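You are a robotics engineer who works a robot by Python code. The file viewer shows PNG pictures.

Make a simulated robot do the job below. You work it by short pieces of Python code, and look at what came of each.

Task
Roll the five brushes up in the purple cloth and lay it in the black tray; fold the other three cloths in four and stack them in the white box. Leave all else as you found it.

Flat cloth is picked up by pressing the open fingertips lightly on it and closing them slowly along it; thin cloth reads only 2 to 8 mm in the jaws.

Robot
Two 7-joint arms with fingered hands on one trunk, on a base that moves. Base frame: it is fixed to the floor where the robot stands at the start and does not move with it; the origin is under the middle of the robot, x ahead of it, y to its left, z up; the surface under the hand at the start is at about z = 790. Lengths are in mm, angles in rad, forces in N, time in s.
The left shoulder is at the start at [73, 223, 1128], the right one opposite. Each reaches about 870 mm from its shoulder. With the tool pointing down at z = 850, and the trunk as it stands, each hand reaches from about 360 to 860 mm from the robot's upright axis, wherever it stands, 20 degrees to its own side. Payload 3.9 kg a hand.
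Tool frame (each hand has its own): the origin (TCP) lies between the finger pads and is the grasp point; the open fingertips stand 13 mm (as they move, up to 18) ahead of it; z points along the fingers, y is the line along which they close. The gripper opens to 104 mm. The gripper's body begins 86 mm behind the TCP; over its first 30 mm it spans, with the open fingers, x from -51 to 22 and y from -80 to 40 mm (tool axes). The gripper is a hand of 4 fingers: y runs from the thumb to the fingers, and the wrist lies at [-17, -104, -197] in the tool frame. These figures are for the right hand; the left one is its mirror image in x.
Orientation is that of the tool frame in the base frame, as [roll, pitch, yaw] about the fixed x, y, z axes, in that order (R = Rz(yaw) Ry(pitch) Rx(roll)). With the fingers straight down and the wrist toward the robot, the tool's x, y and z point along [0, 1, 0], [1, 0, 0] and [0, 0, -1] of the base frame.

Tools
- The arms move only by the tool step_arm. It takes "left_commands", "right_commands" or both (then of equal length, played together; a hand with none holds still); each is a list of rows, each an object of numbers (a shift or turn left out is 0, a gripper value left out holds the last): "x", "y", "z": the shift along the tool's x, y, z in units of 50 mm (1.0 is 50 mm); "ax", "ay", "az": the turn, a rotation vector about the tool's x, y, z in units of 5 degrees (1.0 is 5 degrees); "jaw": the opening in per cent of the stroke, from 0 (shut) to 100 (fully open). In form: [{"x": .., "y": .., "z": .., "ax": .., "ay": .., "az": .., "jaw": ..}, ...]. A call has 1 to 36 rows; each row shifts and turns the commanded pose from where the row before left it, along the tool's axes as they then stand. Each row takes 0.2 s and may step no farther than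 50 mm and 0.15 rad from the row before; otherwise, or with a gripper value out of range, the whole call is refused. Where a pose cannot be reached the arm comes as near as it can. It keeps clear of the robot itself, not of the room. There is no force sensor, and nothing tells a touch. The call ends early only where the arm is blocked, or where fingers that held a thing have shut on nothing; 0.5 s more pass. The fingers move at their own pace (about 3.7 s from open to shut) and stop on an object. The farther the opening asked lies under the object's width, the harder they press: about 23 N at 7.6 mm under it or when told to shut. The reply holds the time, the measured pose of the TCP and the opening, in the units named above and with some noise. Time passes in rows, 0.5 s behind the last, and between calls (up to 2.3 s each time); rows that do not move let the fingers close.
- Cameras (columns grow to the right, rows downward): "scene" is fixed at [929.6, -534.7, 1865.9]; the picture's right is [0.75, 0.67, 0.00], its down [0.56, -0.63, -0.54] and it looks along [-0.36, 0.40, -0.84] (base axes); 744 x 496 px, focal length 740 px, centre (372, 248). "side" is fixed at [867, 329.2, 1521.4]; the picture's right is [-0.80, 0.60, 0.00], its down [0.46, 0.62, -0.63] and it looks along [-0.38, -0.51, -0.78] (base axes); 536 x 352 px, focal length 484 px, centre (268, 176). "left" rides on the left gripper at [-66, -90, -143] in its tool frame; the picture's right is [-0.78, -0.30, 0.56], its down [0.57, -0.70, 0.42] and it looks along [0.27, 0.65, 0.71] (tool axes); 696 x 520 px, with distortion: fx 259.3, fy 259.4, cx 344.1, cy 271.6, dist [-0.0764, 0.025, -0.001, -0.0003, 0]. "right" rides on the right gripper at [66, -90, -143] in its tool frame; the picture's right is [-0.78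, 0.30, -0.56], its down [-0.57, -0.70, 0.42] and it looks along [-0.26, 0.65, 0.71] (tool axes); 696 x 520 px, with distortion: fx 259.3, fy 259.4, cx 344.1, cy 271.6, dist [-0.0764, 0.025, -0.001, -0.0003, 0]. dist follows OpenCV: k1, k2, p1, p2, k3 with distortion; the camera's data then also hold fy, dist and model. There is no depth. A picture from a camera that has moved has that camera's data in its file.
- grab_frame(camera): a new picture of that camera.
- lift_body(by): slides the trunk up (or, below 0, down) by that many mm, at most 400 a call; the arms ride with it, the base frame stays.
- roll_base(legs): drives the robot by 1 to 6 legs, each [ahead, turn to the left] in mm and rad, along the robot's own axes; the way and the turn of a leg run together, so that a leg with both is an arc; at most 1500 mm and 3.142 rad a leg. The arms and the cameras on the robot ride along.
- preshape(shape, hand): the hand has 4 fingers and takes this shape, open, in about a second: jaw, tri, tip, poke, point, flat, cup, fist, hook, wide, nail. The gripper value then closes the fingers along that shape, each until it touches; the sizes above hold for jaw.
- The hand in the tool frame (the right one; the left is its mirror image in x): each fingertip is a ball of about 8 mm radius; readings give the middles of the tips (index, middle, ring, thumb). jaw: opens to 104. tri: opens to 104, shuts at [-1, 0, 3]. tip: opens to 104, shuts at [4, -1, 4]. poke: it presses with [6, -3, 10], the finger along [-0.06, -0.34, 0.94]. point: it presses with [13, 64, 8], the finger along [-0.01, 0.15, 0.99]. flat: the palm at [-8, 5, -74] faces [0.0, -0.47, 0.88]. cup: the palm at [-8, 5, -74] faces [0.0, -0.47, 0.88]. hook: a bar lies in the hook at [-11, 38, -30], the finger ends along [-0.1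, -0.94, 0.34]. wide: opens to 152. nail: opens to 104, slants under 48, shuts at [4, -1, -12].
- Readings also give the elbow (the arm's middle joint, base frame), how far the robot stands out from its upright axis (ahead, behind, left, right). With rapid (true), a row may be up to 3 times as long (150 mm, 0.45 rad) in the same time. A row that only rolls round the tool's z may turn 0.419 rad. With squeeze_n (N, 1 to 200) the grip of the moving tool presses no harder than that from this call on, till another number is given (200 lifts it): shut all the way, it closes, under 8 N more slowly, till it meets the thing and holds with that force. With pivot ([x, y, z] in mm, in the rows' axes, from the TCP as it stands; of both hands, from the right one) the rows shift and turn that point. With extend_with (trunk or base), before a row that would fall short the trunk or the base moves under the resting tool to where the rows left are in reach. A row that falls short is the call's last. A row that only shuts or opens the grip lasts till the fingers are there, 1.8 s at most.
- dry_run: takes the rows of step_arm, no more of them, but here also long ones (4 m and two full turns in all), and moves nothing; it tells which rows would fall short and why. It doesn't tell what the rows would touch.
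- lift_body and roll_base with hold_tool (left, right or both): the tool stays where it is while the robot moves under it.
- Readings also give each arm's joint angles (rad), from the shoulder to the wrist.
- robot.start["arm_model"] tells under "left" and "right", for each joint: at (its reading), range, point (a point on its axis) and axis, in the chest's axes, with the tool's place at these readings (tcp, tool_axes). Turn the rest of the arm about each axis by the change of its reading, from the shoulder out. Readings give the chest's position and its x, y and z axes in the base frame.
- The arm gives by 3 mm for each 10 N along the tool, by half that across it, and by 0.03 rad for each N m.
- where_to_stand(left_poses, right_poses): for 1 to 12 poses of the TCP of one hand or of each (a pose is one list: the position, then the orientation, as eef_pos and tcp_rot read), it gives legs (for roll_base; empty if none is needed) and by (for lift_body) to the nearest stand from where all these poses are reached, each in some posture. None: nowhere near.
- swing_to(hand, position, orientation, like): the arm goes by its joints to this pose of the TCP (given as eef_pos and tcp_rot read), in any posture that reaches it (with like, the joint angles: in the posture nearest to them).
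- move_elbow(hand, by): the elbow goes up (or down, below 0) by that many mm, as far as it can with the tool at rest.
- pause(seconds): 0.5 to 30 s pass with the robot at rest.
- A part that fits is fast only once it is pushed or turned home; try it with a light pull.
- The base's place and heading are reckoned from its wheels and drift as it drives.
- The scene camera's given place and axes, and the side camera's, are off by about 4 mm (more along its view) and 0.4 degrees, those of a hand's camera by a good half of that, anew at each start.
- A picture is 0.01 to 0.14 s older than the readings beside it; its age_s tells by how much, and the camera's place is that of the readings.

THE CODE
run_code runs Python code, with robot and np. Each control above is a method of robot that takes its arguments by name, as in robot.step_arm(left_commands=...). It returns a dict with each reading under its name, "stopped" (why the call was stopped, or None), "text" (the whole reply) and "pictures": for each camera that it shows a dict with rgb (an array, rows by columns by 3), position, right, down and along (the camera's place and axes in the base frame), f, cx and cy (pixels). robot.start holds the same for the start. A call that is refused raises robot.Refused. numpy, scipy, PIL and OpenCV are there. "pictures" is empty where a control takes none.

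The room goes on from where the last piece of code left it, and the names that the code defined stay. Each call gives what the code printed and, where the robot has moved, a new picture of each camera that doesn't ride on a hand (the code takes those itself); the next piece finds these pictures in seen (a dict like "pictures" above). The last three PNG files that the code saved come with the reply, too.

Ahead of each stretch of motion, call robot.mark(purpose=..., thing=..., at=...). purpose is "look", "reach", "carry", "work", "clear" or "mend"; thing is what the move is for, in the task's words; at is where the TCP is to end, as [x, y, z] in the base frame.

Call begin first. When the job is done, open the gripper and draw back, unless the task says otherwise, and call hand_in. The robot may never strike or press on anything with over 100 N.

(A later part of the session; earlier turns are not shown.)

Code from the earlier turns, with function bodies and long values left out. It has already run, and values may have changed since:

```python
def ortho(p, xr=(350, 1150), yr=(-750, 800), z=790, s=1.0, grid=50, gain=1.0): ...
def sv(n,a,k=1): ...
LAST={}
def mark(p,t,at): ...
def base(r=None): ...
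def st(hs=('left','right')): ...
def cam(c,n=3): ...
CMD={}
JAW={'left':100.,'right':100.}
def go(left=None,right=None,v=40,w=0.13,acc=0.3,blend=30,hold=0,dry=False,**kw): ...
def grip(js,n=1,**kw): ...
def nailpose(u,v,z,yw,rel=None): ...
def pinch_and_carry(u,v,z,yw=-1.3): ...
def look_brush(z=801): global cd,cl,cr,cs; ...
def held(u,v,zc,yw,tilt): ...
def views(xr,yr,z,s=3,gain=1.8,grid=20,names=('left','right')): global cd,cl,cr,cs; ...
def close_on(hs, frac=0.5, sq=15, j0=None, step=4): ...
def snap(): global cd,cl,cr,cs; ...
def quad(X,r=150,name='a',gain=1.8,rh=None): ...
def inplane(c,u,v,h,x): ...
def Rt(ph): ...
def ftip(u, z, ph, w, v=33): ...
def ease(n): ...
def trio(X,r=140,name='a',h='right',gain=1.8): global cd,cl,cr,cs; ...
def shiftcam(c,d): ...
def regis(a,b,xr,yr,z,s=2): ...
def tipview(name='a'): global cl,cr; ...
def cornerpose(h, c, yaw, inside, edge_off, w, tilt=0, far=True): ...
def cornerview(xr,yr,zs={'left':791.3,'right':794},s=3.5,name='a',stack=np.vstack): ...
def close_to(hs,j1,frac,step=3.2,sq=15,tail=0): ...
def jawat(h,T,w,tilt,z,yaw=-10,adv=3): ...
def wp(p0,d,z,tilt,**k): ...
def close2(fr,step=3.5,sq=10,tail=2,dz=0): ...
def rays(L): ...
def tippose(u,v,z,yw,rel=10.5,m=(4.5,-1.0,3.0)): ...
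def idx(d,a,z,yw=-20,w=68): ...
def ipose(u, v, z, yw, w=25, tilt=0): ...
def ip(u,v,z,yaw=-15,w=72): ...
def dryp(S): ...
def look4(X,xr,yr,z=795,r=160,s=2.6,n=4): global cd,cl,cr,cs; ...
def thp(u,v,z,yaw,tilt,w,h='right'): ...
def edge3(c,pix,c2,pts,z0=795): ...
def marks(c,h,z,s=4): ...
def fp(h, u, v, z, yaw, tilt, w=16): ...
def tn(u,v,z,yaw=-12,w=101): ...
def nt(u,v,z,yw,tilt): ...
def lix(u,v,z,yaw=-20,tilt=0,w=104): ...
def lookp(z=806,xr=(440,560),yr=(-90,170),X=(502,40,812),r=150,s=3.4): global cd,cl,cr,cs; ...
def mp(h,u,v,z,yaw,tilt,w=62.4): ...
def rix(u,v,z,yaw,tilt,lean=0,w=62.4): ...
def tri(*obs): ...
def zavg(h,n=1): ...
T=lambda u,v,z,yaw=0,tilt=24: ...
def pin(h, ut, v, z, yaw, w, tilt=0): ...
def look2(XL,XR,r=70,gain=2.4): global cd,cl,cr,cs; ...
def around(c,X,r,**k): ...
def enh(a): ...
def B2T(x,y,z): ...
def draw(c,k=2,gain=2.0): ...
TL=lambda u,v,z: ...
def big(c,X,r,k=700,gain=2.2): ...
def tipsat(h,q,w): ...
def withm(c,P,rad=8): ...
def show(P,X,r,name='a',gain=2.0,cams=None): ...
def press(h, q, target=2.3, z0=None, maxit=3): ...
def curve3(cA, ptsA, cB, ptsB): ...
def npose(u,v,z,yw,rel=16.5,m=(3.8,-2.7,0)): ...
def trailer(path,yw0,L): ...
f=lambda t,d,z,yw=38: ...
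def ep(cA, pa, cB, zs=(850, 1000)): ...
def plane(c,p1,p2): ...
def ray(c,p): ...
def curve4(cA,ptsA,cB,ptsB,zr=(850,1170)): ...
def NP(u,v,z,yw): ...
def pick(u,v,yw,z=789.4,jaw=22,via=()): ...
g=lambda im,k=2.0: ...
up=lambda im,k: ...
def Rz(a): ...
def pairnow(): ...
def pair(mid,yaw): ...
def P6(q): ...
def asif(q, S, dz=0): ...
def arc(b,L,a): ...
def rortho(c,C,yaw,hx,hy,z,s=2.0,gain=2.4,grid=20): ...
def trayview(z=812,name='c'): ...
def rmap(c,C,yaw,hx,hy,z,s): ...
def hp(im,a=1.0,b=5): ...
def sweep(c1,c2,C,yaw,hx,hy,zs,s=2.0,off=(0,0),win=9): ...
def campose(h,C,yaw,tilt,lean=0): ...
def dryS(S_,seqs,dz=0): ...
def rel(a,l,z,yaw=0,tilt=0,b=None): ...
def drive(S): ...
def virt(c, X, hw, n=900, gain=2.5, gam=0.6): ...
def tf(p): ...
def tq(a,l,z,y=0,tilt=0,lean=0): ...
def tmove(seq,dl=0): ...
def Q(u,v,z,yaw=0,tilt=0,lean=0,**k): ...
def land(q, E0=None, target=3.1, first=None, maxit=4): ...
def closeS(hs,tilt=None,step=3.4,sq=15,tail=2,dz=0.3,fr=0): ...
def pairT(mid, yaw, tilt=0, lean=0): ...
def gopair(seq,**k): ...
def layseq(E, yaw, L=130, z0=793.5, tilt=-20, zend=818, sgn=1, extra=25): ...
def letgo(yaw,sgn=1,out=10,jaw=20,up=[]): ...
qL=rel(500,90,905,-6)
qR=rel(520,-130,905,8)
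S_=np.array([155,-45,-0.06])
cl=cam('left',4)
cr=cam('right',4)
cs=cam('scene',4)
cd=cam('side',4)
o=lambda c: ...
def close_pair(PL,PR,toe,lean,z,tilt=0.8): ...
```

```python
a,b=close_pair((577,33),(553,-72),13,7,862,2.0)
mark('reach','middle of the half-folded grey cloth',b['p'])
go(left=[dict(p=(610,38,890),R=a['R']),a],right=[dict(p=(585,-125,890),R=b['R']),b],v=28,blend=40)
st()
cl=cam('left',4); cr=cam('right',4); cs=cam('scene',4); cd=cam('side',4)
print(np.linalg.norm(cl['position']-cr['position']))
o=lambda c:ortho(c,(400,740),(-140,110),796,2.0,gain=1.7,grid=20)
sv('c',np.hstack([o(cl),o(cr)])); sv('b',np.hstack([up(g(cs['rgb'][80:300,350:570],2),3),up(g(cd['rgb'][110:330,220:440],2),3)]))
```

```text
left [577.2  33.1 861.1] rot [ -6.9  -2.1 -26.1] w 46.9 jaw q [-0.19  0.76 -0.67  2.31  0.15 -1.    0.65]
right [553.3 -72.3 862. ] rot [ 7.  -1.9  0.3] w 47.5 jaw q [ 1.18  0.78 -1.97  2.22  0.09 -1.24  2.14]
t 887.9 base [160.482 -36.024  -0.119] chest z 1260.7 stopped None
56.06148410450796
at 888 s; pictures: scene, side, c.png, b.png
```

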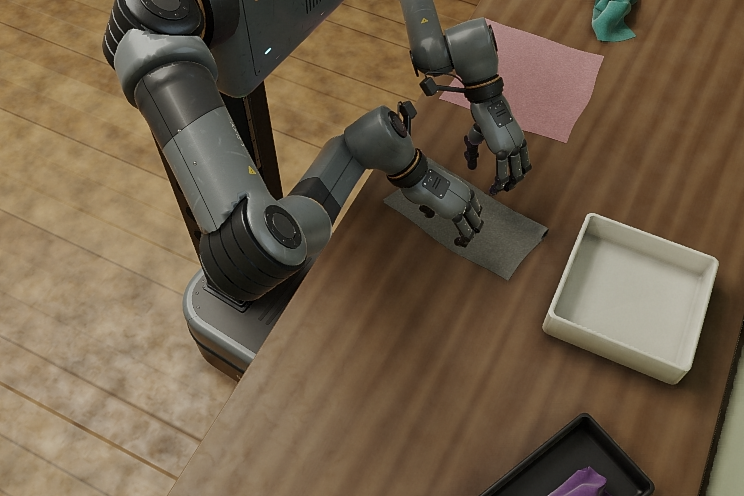

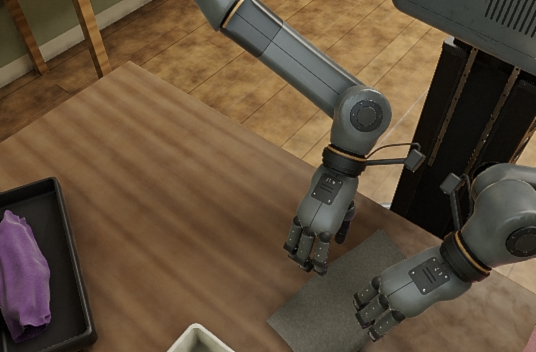

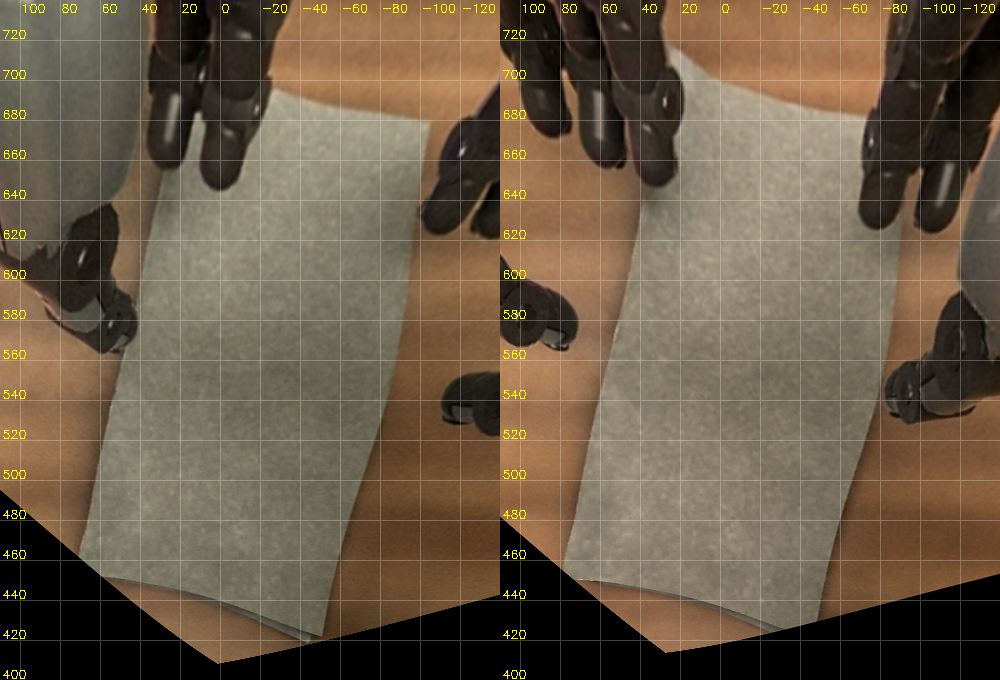

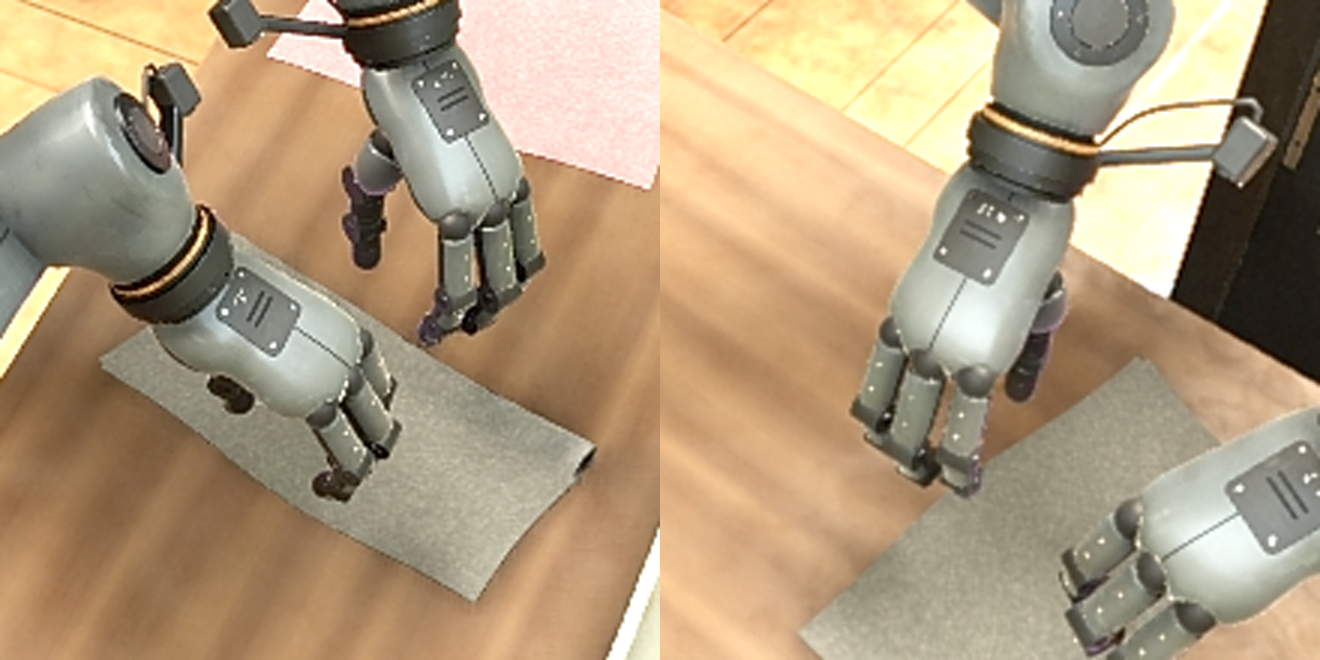

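```python
a,b=close_pair((575,30),(552.5,-61),12,8,805,2.2); b['p'][2]=807
print(tipsat('left',a,47.5).round(1),tipsat('right',b,47.5).round(1))
mark('reach','middle of the half-folded grey cloth',b['p'])
land({'left':a,'right':b},target=3.3)
cl=cam('left',4); cr=cam('right',4); cs=cam('scene',4); cd=cam('side',4)
quad(np.array([565,-15,800.]),r=110,name='b',gain=2.0); print(np.linalg.norm(cl['position']-cr['position']),LAST['left_fingertips'],LAST['right_fingertips'])
```

```text
[[599.    7.5 803.5]
 [608.2  25.3 800.5]
 [617.7  44.8 801.7]
 [545.9  43.6 800.8]] [[584.2 -52.3 805.5]
 [584.1 -72.4 802.5]
 [583.3 -94.  803.7]
 [520.4 -59.5 802.8]]
{'left': (np.float64(805.0), np.float64(0.6)), 'right': (np.float64(807.0), np.float64(0.6))}
{'left': (np.float64(802.4), np.float64(2.3)), 'right': (np.float64(804.4), np.float64(3.1))}
{'left': (np.float64(801.4), np.float64(3.7)), 'right': (np.float64(804.4), np.float64(2.9))}
43.94883388669143 [[-9.7, 30.8, 4.1], [11.5, 31.0, 3.9], [32.2, 32.7, 0.3], [0.1, -32.9, 3.3]] [[10.4, 32.2, 4.0], [-11.5, 32.0, 4.1], [-31.9, 31.9, 0.1], [-0.5, -32.4, 2.7]]
at 891 s; pictures: scene, side, b.png
```

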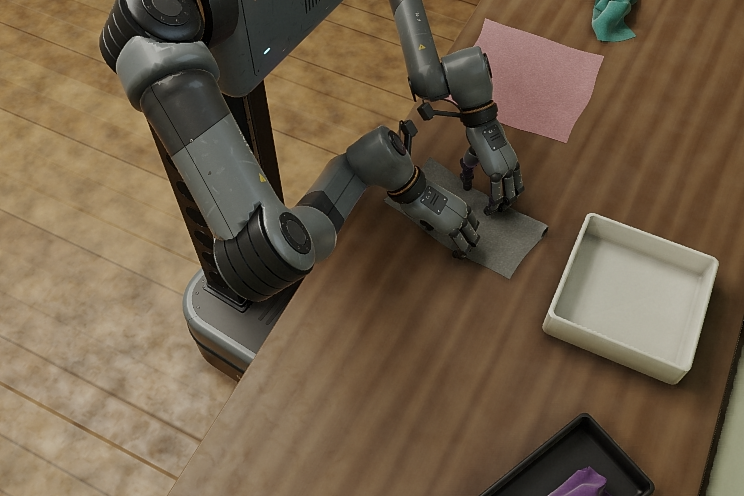

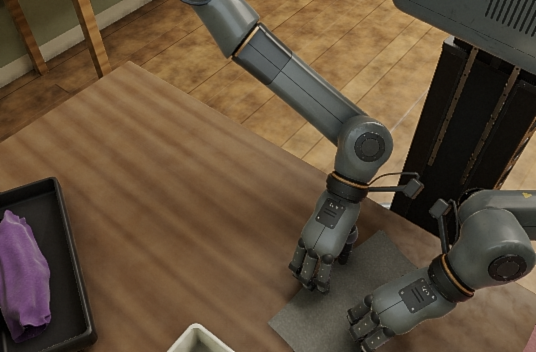

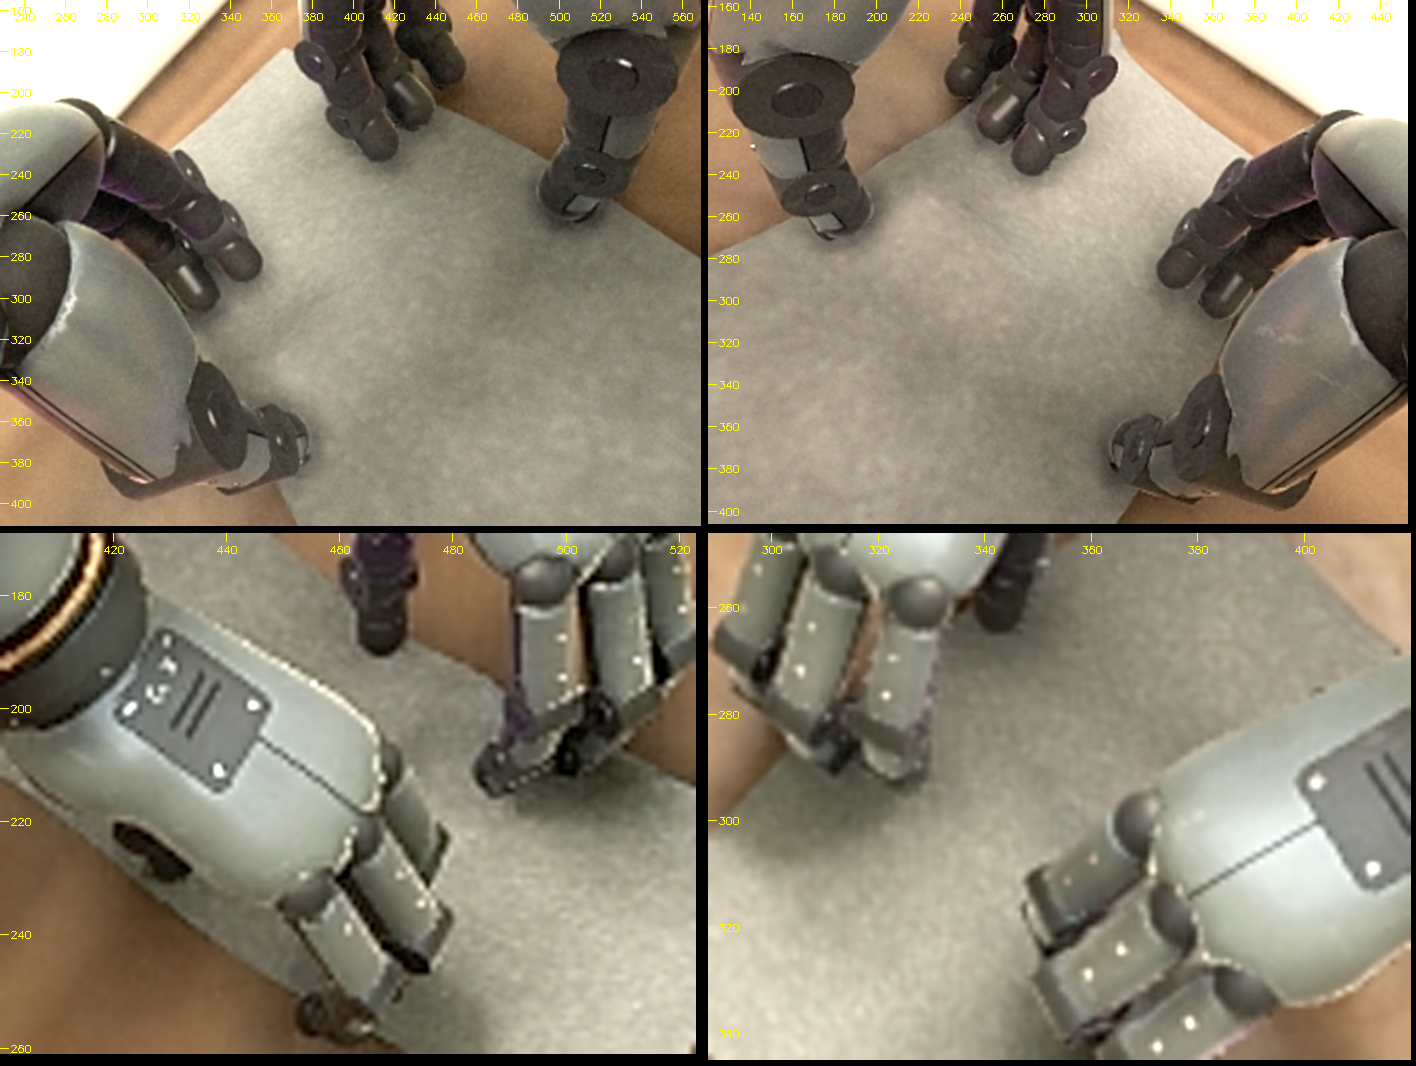

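```python
mark('work','pinch the second fold line of the grey cloth',CMD['right'][0])
closeS(('left','right'),sq=18,dz=0.0)
st(); print(LAST['left_fingertips'],LAST['right_fingertips'])
cl=cam('left',4); cr=cam('right',4); cs=cam('scene',4); cd=cam('side',4)
quad(np.array([565,-15,800.]),r=130,name='b',gain=2.0)
sv('c',np.hstack([o(cl),o(cr),o(cs)]))
```

```text
left [575.7  29.3 803.2] rot [ -7.9  -2.6 -26.1] w 12.3 jaw q [-0.21  0.7  -0.71  2.14  0.08 -0.83  0.64]
right [552.3 -61.1 805.1] rot [ 8.  -2.3 -1.7] w 9.7 jaw q [ 1.07  0.66 -2.    2.03 -0.01 -1.21  2.22]
t 895.5 base [160.482 -36.024  -0.119] chest z 1260.9 stopped None
[[-9.1, 13.1, 3.1], [11.5, 15.5, 3.6], [29.0, 9.2, 0.3], [-0.5, -3.8, 0.5]] [[8.5, 12.0, 3.6], [-10.9, 11.8, 1.8], [-30.5, 10.3, 0.0], [0.3, -3.3, -0.3]]
at 896 s; pictures: scene, side, b.png, c.png
```

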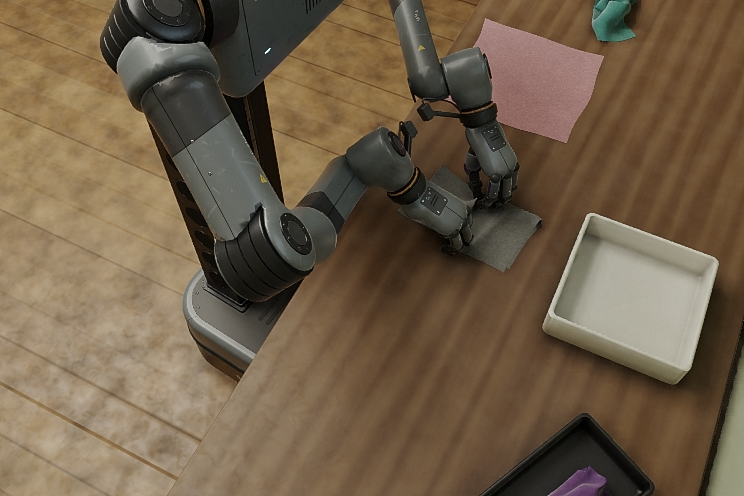

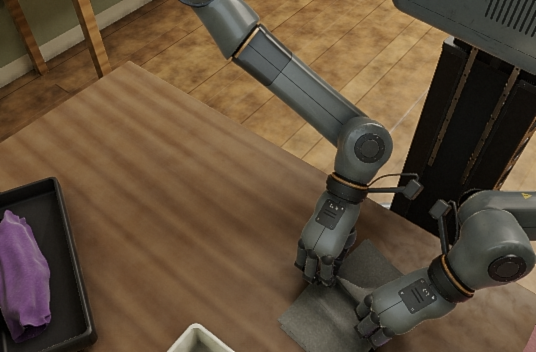

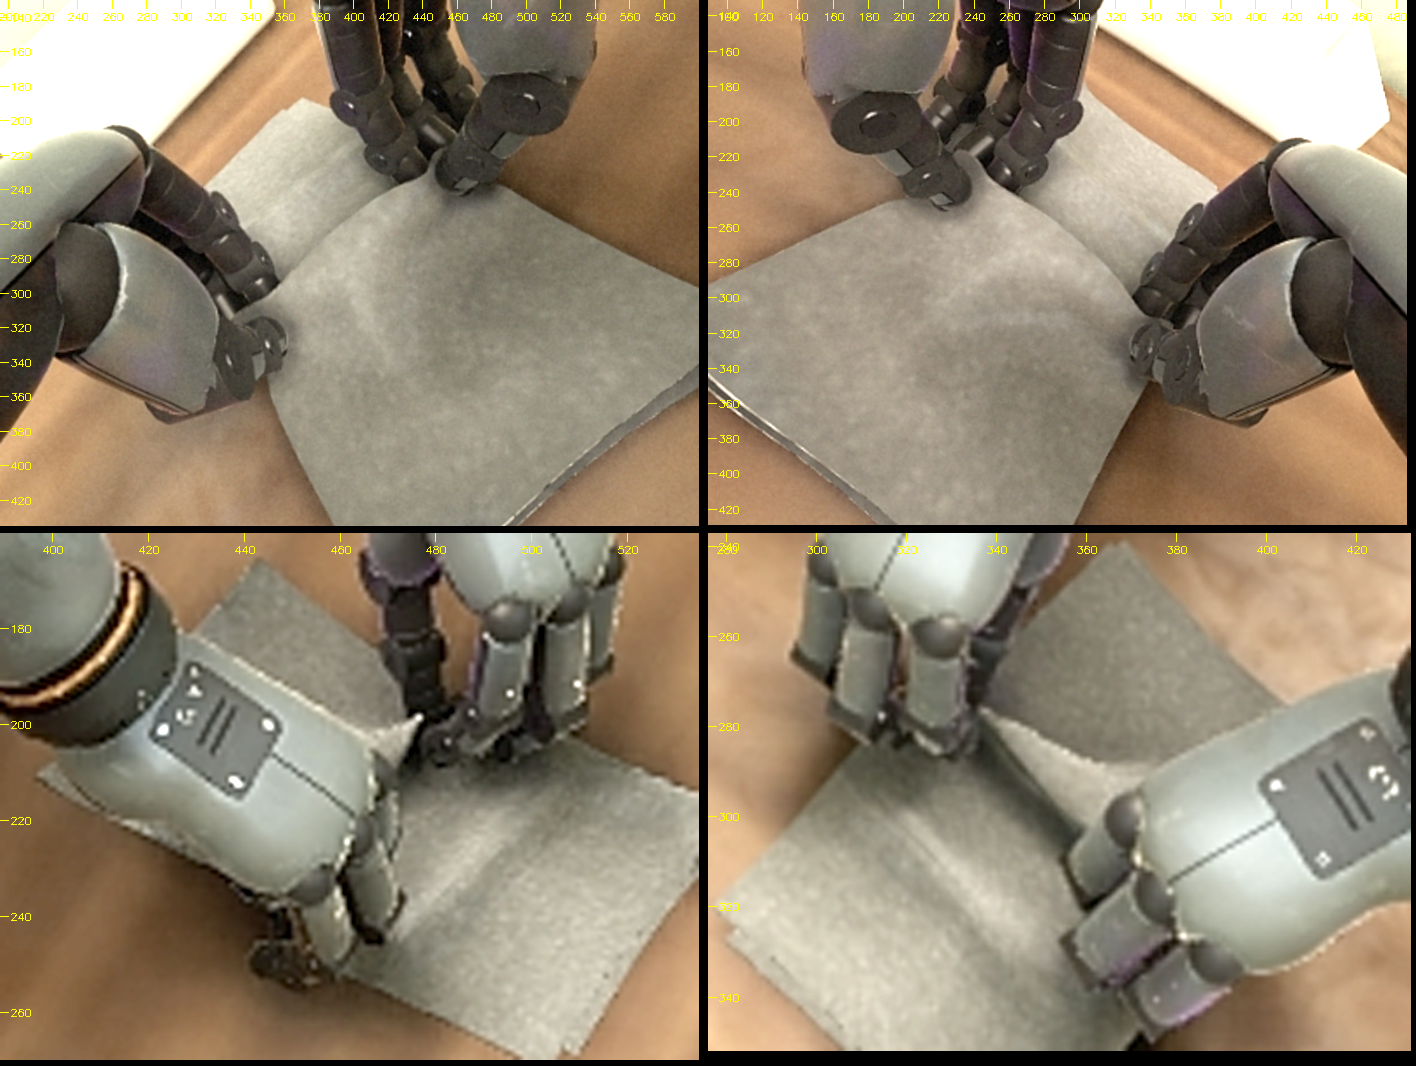

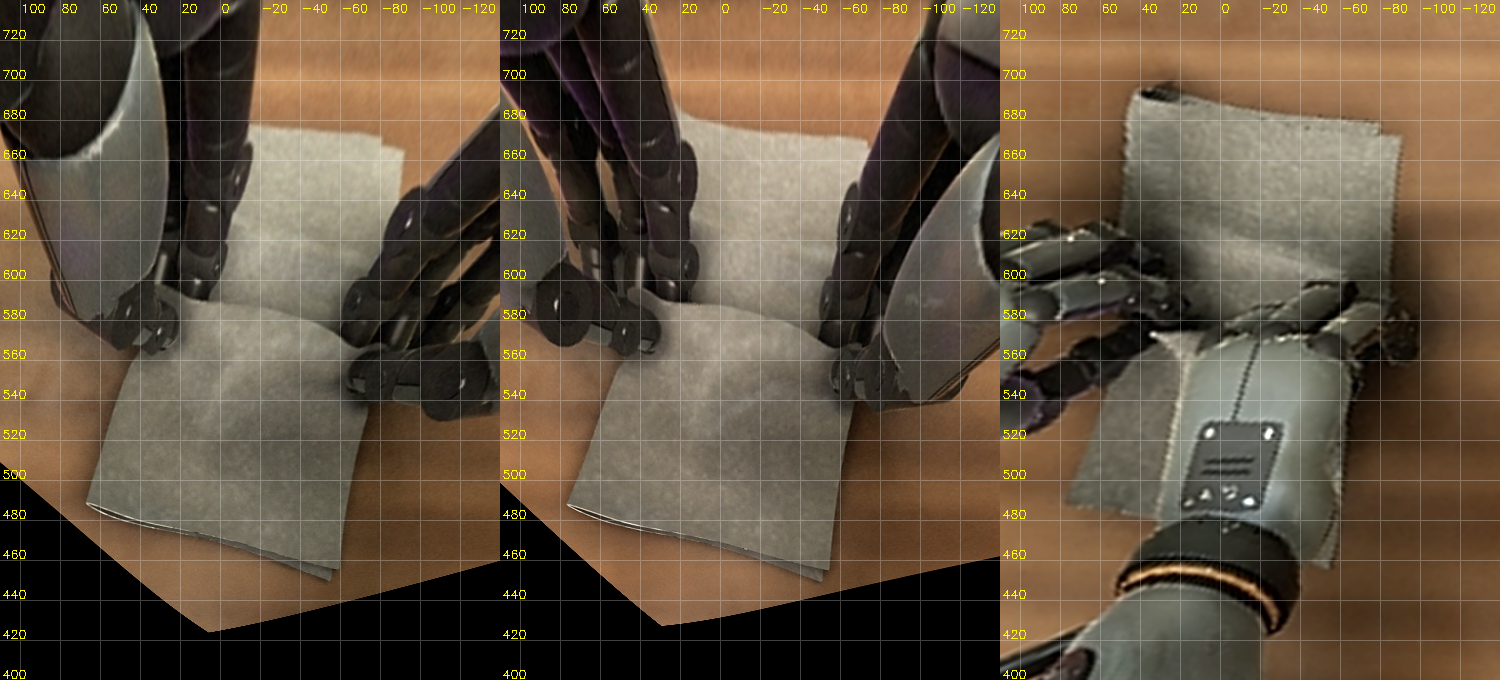

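```python
m,y=pairnow(); print(m,y)
seq=[pair(m+[0,0,45],y),pair(m+[12,-2,110],y+2),pair((625,-25,975),-7)]
mark('work','fold the grey cloth in four',seq[-1][1]['p'])
gopair(seq,v=20,blend=30); st(); print(LAST['left_fingertips'],LAST['right_fingertips'])
cl=cam('left',4); cr=cam('right',4); cs=cam('scene',4); cd=cam('side',4)
quad(pairnow()[0]-[0,0,60],r=140,name='b',gain=2.0)
o=lambda c:ortho(c,(720,1020),(-200,90),854,1.8,gain=1.0,grid=20)
sv('c',np.hstack([o(cl),o(cr),o(cs)]))
```

```text
[563.75 -15.5  802.9 ] -13.88800116090679
left [631.4  20.8 972.9] rot [ -8.1  -2.1 -19.1] w 7.0 jaw q [ 0.08  0.7  -0.56  2.4   0.33 -1.36  0.77]
right [619.5 -71.3 976.6] rot [ 8.  -2.1  5. ] w 5.5 jaw q [ 1.4   0.95 -1.77  2.31  0.44 -1.1   1.9 ]
t 898.4 base [160.482 -36.024  -0.119] chest z 1260.9 stopped None
[[-8.2, 11.1, 3.7], [10.8, 11.4, 4.0], [29.4, 6.8, -0.2], [-0.5, -4.2, 0.6]] [[7.8, 11.8, 3.7], [-11.5, 10.6, 2.7], [-29.4, 7.1, -0.4], [-0.1, -2.1, -0.8]]
at 899 s; pictures: scene, side, b.png, c.png
```

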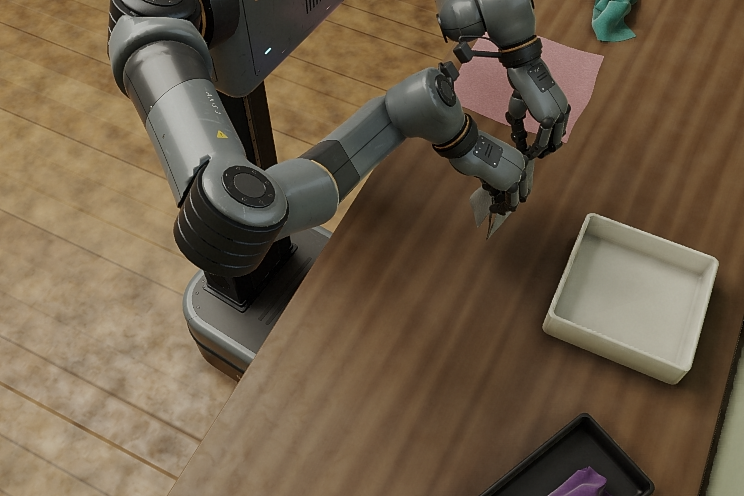

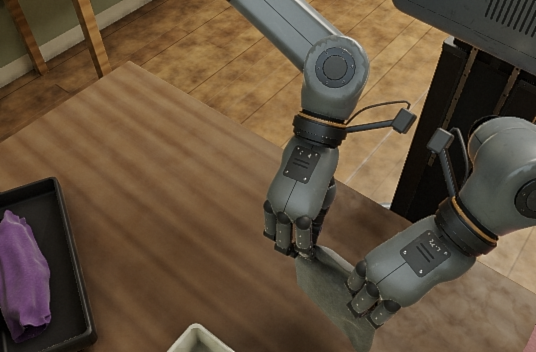

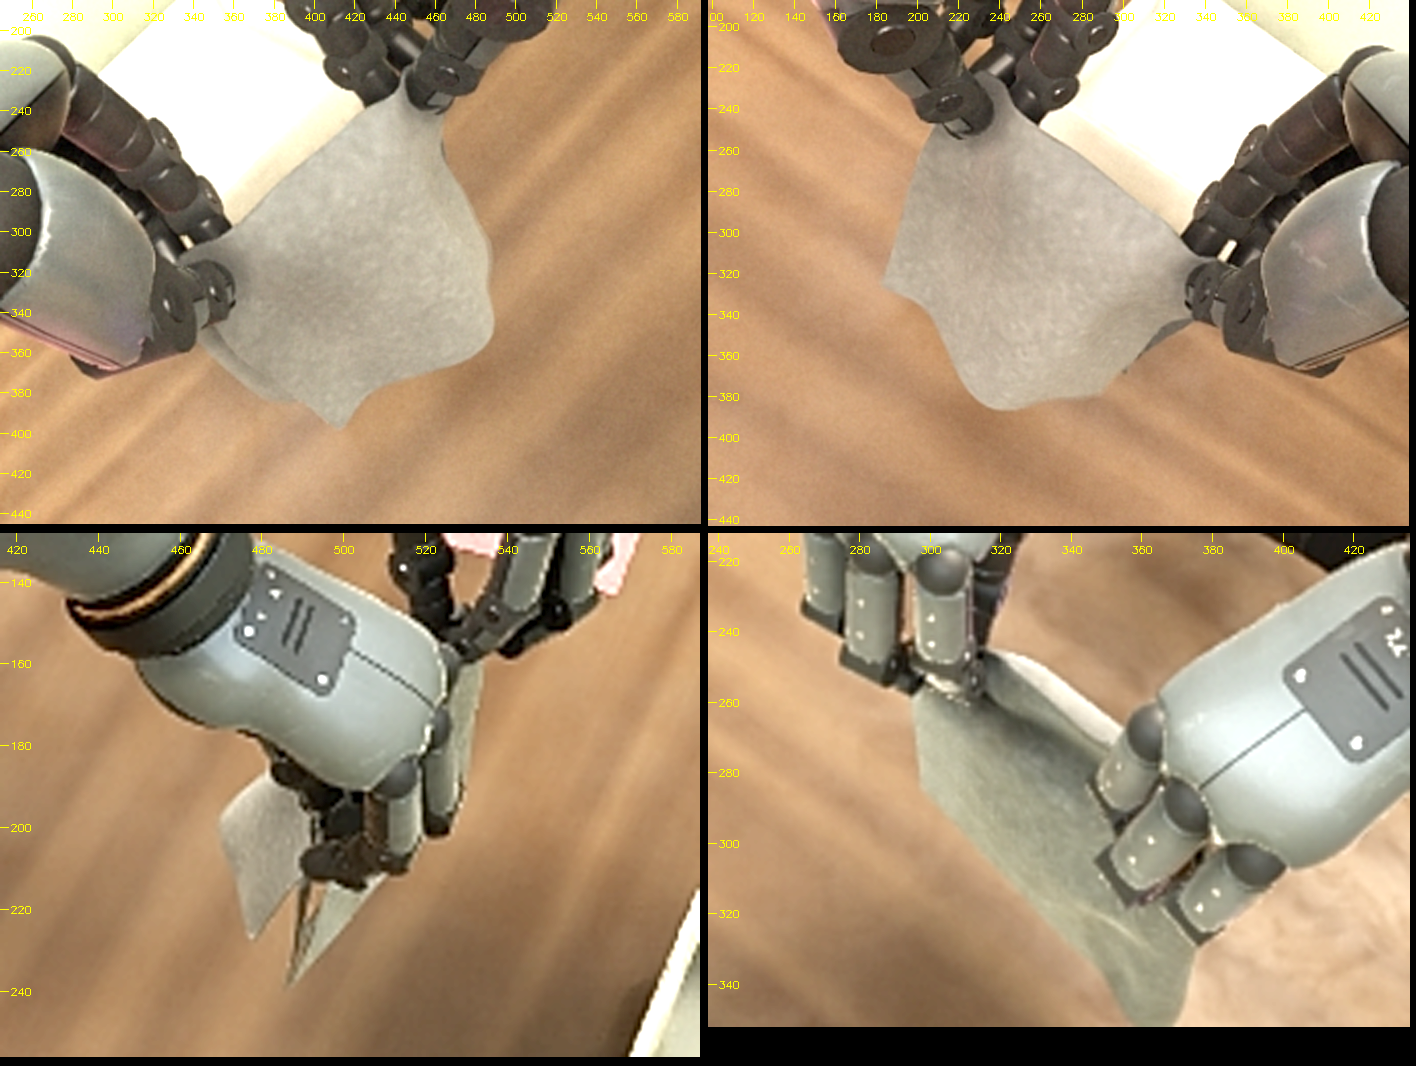

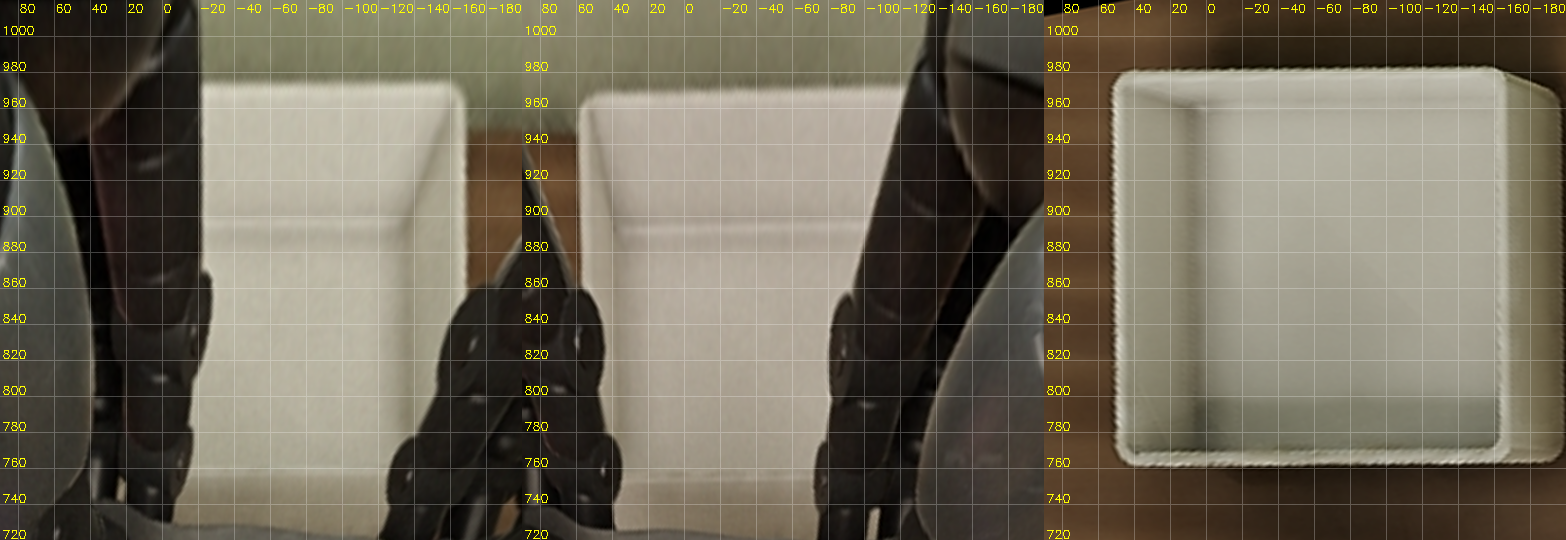

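```python
import inspect
st()
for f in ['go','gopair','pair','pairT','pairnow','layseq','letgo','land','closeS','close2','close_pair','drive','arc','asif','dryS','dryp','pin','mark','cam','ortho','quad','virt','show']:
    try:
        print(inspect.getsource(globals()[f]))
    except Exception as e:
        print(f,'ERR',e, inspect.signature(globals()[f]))
```

```text
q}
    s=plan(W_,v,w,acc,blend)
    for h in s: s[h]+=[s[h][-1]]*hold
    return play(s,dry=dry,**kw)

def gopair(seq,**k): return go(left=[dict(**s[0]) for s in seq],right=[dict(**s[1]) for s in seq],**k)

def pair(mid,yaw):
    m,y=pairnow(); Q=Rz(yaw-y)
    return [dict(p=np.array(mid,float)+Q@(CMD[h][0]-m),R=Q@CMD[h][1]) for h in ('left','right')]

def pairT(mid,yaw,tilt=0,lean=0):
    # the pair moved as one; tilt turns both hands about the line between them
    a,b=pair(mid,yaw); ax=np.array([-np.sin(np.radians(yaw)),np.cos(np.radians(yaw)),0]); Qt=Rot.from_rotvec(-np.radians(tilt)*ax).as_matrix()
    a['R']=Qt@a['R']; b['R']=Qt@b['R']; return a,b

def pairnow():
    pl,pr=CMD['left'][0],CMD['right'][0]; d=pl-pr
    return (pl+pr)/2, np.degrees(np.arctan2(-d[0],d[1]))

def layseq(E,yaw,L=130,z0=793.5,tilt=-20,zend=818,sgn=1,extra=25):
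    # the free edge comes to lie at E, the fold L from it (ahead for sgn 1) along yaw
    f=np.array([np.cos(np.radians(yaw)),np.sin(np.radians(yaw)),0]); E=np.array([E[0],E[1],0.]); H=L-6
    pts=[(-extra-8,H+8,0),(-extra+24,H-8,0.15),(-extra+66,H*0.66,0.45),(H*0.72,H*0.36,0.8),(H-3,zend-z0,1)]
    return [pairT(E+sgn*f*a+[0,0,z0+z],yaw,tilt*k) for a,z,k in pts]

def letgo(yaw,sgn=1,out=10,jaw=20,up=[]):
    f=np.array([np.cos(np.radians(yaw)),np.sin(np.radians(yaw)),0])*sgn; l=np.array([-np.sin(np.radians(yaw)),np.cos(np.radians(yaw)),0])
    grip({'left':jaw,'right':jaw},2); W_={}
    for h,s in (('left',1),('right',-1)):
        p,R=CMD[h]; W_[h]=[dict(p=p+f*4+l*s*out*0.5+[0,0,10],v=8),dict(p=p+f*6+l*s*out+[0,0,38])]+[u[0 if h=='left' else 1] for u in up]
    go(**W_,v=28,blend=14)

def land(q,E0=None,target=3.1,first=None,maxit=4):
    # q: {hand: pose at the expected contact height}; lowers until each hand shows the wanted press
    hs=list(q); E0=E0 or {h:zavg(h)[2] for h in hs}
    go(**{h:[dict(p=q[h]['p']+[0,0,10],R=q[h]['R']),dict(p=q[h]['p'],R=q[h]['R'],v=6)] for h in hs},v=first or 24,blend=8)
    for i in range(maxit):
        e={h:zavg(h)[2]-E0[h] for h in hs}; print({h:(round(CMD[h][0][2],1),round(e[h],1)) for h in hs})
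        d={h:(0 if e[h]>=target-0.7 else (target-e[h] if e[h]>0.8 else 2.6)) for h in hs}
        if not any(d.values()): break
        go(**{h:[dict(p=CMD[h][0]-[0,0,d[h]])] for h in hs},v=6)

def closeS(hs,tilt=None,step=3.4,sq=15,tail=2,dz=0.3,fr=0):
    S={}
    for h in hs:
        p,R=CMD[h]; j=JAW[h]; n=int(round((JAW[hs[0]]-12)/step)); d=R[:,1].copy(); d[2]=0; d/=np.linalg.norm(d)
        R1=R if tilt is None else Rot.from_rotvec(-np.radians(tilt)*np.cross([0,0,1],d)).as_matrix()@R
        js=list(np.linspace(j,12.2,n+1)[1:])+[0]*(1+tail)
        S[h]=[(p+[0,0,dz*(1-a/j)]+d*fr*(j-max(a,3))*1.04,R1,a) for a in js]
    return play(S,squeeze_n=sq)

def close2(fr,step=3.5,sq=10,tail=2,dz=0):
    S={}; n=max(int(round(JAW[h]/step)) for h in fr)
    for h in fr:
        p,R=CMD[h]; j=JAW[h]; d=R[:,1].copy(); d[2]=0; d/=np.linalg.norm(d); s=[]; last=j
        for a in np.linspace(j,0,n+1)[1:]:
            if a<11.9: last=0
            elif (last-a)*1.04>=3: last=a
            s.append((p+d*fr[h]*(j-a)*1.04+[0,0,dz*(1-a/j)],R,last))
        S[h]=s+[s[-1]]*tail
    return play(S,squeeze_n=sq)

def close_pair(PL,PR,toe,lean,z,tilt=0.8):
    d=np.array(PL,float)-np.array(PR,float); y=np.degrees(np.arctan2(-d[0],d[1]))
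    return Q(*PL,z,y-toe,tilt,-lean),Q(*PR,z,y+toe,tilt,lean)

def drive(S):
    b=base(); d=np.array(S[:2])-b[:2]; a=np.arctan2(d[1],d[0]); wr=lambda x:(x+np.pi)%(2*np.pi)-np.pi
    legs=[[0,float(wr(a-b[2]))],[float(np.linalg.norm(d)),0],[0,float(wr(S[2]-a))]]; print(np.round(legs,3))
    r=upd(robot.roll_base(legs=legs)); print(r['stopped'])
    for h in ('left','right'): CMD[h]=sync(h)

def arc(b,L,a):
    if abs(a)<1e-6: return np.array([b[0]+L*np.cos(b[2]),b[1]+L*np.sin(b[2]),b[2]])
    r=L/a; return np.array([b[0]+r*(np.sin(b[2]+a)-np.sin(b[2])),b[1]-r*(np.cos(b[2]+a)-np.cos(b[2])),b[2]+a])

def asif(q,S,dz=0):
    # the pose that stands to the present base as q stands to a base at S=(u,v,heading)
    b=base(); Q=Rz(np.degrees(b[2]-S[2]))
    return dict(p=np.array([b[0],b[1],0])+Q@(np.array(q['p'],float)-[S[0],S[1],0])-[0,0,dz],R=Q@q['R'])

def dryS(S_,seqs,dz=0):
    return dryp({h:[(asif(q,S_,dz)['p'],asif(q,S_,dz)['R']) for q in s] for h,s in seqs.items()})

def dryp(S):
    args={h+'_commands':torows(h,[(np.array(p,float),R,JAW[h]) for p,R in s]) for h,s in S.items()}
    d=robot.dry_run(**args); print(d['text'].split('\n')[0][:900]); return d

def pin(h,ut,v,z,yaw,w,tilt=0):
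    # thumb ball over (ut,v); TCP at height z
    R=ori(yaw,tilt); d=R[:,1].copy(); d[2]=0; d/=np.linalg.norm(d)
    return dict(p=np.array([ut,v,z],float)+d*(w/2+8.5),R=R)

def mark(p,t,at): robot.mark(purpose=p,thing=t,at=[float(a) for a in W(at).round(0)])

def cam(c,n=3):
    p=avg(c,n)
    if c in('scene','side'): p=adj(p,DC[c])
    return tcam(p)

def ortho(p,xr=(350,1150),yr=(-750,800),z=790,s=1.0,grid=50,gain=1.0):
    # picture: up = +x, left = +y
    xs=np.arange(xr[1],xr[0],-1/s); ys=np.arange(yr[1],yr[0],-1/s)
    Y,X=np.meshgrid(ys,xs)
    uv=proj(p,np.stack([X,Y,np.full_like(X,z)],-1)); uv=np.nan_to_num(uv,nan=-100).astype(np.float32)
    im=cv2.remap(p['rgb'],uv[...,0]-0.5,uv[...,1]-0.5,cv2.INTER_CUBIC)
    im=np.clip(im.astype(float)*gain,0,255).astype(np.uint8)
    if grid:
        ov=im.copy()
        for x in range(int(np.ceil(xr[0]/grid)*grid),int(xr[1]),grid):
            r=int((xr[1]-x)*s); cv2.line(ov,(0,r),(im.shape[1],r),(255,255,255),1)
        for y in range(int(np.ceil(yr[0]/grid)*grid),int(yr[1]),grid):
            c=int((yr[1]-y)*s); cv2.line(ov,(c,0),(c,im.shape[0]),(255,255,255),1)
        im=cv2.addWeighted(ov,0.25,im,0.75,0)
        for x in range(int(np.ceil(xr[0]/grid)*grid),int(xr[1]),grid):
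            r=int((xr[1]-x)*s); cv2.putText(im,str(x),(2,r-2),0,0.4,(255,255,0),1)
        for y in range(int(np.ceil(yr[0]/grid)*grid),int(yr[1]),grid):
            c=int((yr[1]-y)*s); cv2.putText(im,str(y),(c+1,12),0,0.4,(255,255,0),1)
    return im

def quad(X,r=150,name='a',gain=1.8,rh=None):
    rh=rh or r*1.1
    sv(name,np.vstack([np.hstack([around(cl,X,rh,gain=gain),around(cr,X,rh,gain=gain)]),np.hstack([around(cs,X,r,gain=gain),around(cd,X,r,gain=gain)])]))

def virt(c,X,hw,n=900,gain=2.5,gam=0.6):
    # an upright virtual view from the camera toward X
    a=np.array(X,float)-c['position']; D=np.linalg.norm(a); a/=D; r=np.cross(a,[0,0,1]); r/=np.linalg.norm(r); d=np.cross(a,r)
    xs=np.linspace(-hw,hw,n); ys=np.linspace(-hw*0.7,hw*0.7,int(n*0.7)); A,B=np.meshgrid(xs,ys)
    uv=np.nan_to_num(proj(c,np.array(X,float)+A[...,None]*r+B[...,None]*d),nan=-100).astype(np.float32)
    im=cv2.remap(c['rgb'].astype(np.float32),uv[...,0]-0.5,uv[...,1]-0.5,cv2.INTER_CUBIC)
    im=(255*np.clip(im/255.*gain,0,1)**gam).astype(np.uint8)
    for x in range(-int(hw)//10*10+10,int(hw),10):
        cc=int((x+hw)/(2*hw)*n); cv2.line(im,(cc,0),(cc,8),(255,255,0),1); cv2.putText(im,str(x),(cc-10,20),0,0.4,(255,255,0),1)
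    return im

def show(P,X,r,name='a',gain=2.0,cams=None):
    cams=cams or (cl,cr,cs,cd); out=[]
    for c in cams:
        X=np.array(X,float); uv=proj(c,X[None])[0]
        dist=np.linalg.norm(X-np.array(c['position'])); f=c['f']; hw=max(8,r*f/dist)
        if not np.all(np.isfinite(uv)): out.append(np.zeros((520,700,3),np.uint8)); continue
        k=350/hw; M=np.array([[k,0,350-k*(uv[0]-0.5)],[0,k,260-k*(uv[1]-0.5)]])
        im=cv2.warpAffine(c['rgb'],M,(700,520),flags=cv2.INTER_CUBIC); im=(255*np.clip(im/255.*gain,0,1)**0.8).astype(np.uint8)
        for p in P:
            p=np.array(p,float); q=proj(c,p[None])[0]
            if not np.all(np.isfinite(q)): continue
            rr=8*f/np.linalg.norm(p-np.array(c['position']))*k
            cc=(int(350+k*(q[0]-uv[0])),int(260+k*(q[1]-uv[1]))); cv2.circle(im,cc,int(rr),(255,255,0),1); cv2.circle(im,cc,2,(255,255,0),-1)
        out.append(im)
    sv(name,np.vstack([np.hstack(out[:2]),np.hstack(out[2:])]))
at 899 s; pictures: none, as the robot has not moved
```

```python
st()
cl,cr,cs,cd=[cam(c) for c in ('left','right','scene','side')]
sv('a',np.vstack([np.hstack([g(cl['rgb'],1.6),g(cr['rgb'],1.6)])]))
sv('b',up(g(cs['rgb'],1.3),2))
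sv('c',np.hstack([virt(cs,[625,-25,910],130,n=700,gain=1.5),virt(cd,[625,-25,910],130,n=700,gain=1.5)]))
print(pairnow(),base(),JAW)
```

```text
left [631.4  20.8 972.9] rot [ -8.1  -2.1 -19.1] w 7.0 jaw q [ 0.08  0.7  -0.56  2.4   0.33 -1.36  0.77]
right [619.5 -71.3 976.6] rot [ 8.  -2.1  5. ] w 5.5 jaw q [ 1.4   0.95 -1.77  2.31  0.44 -1.1   1.9 ]
t 898.4 base [160.482 -36.024  -0.119] chest z 1260.9 stopped None
(array([625., -25., 975.]), np.float64(-6.999999999999961)) [160.48221903 -36.02370573  -0.11903538] {'left': 0, 'right': 0}
at 899 s; pictures: a.png, b.png, c.png
```

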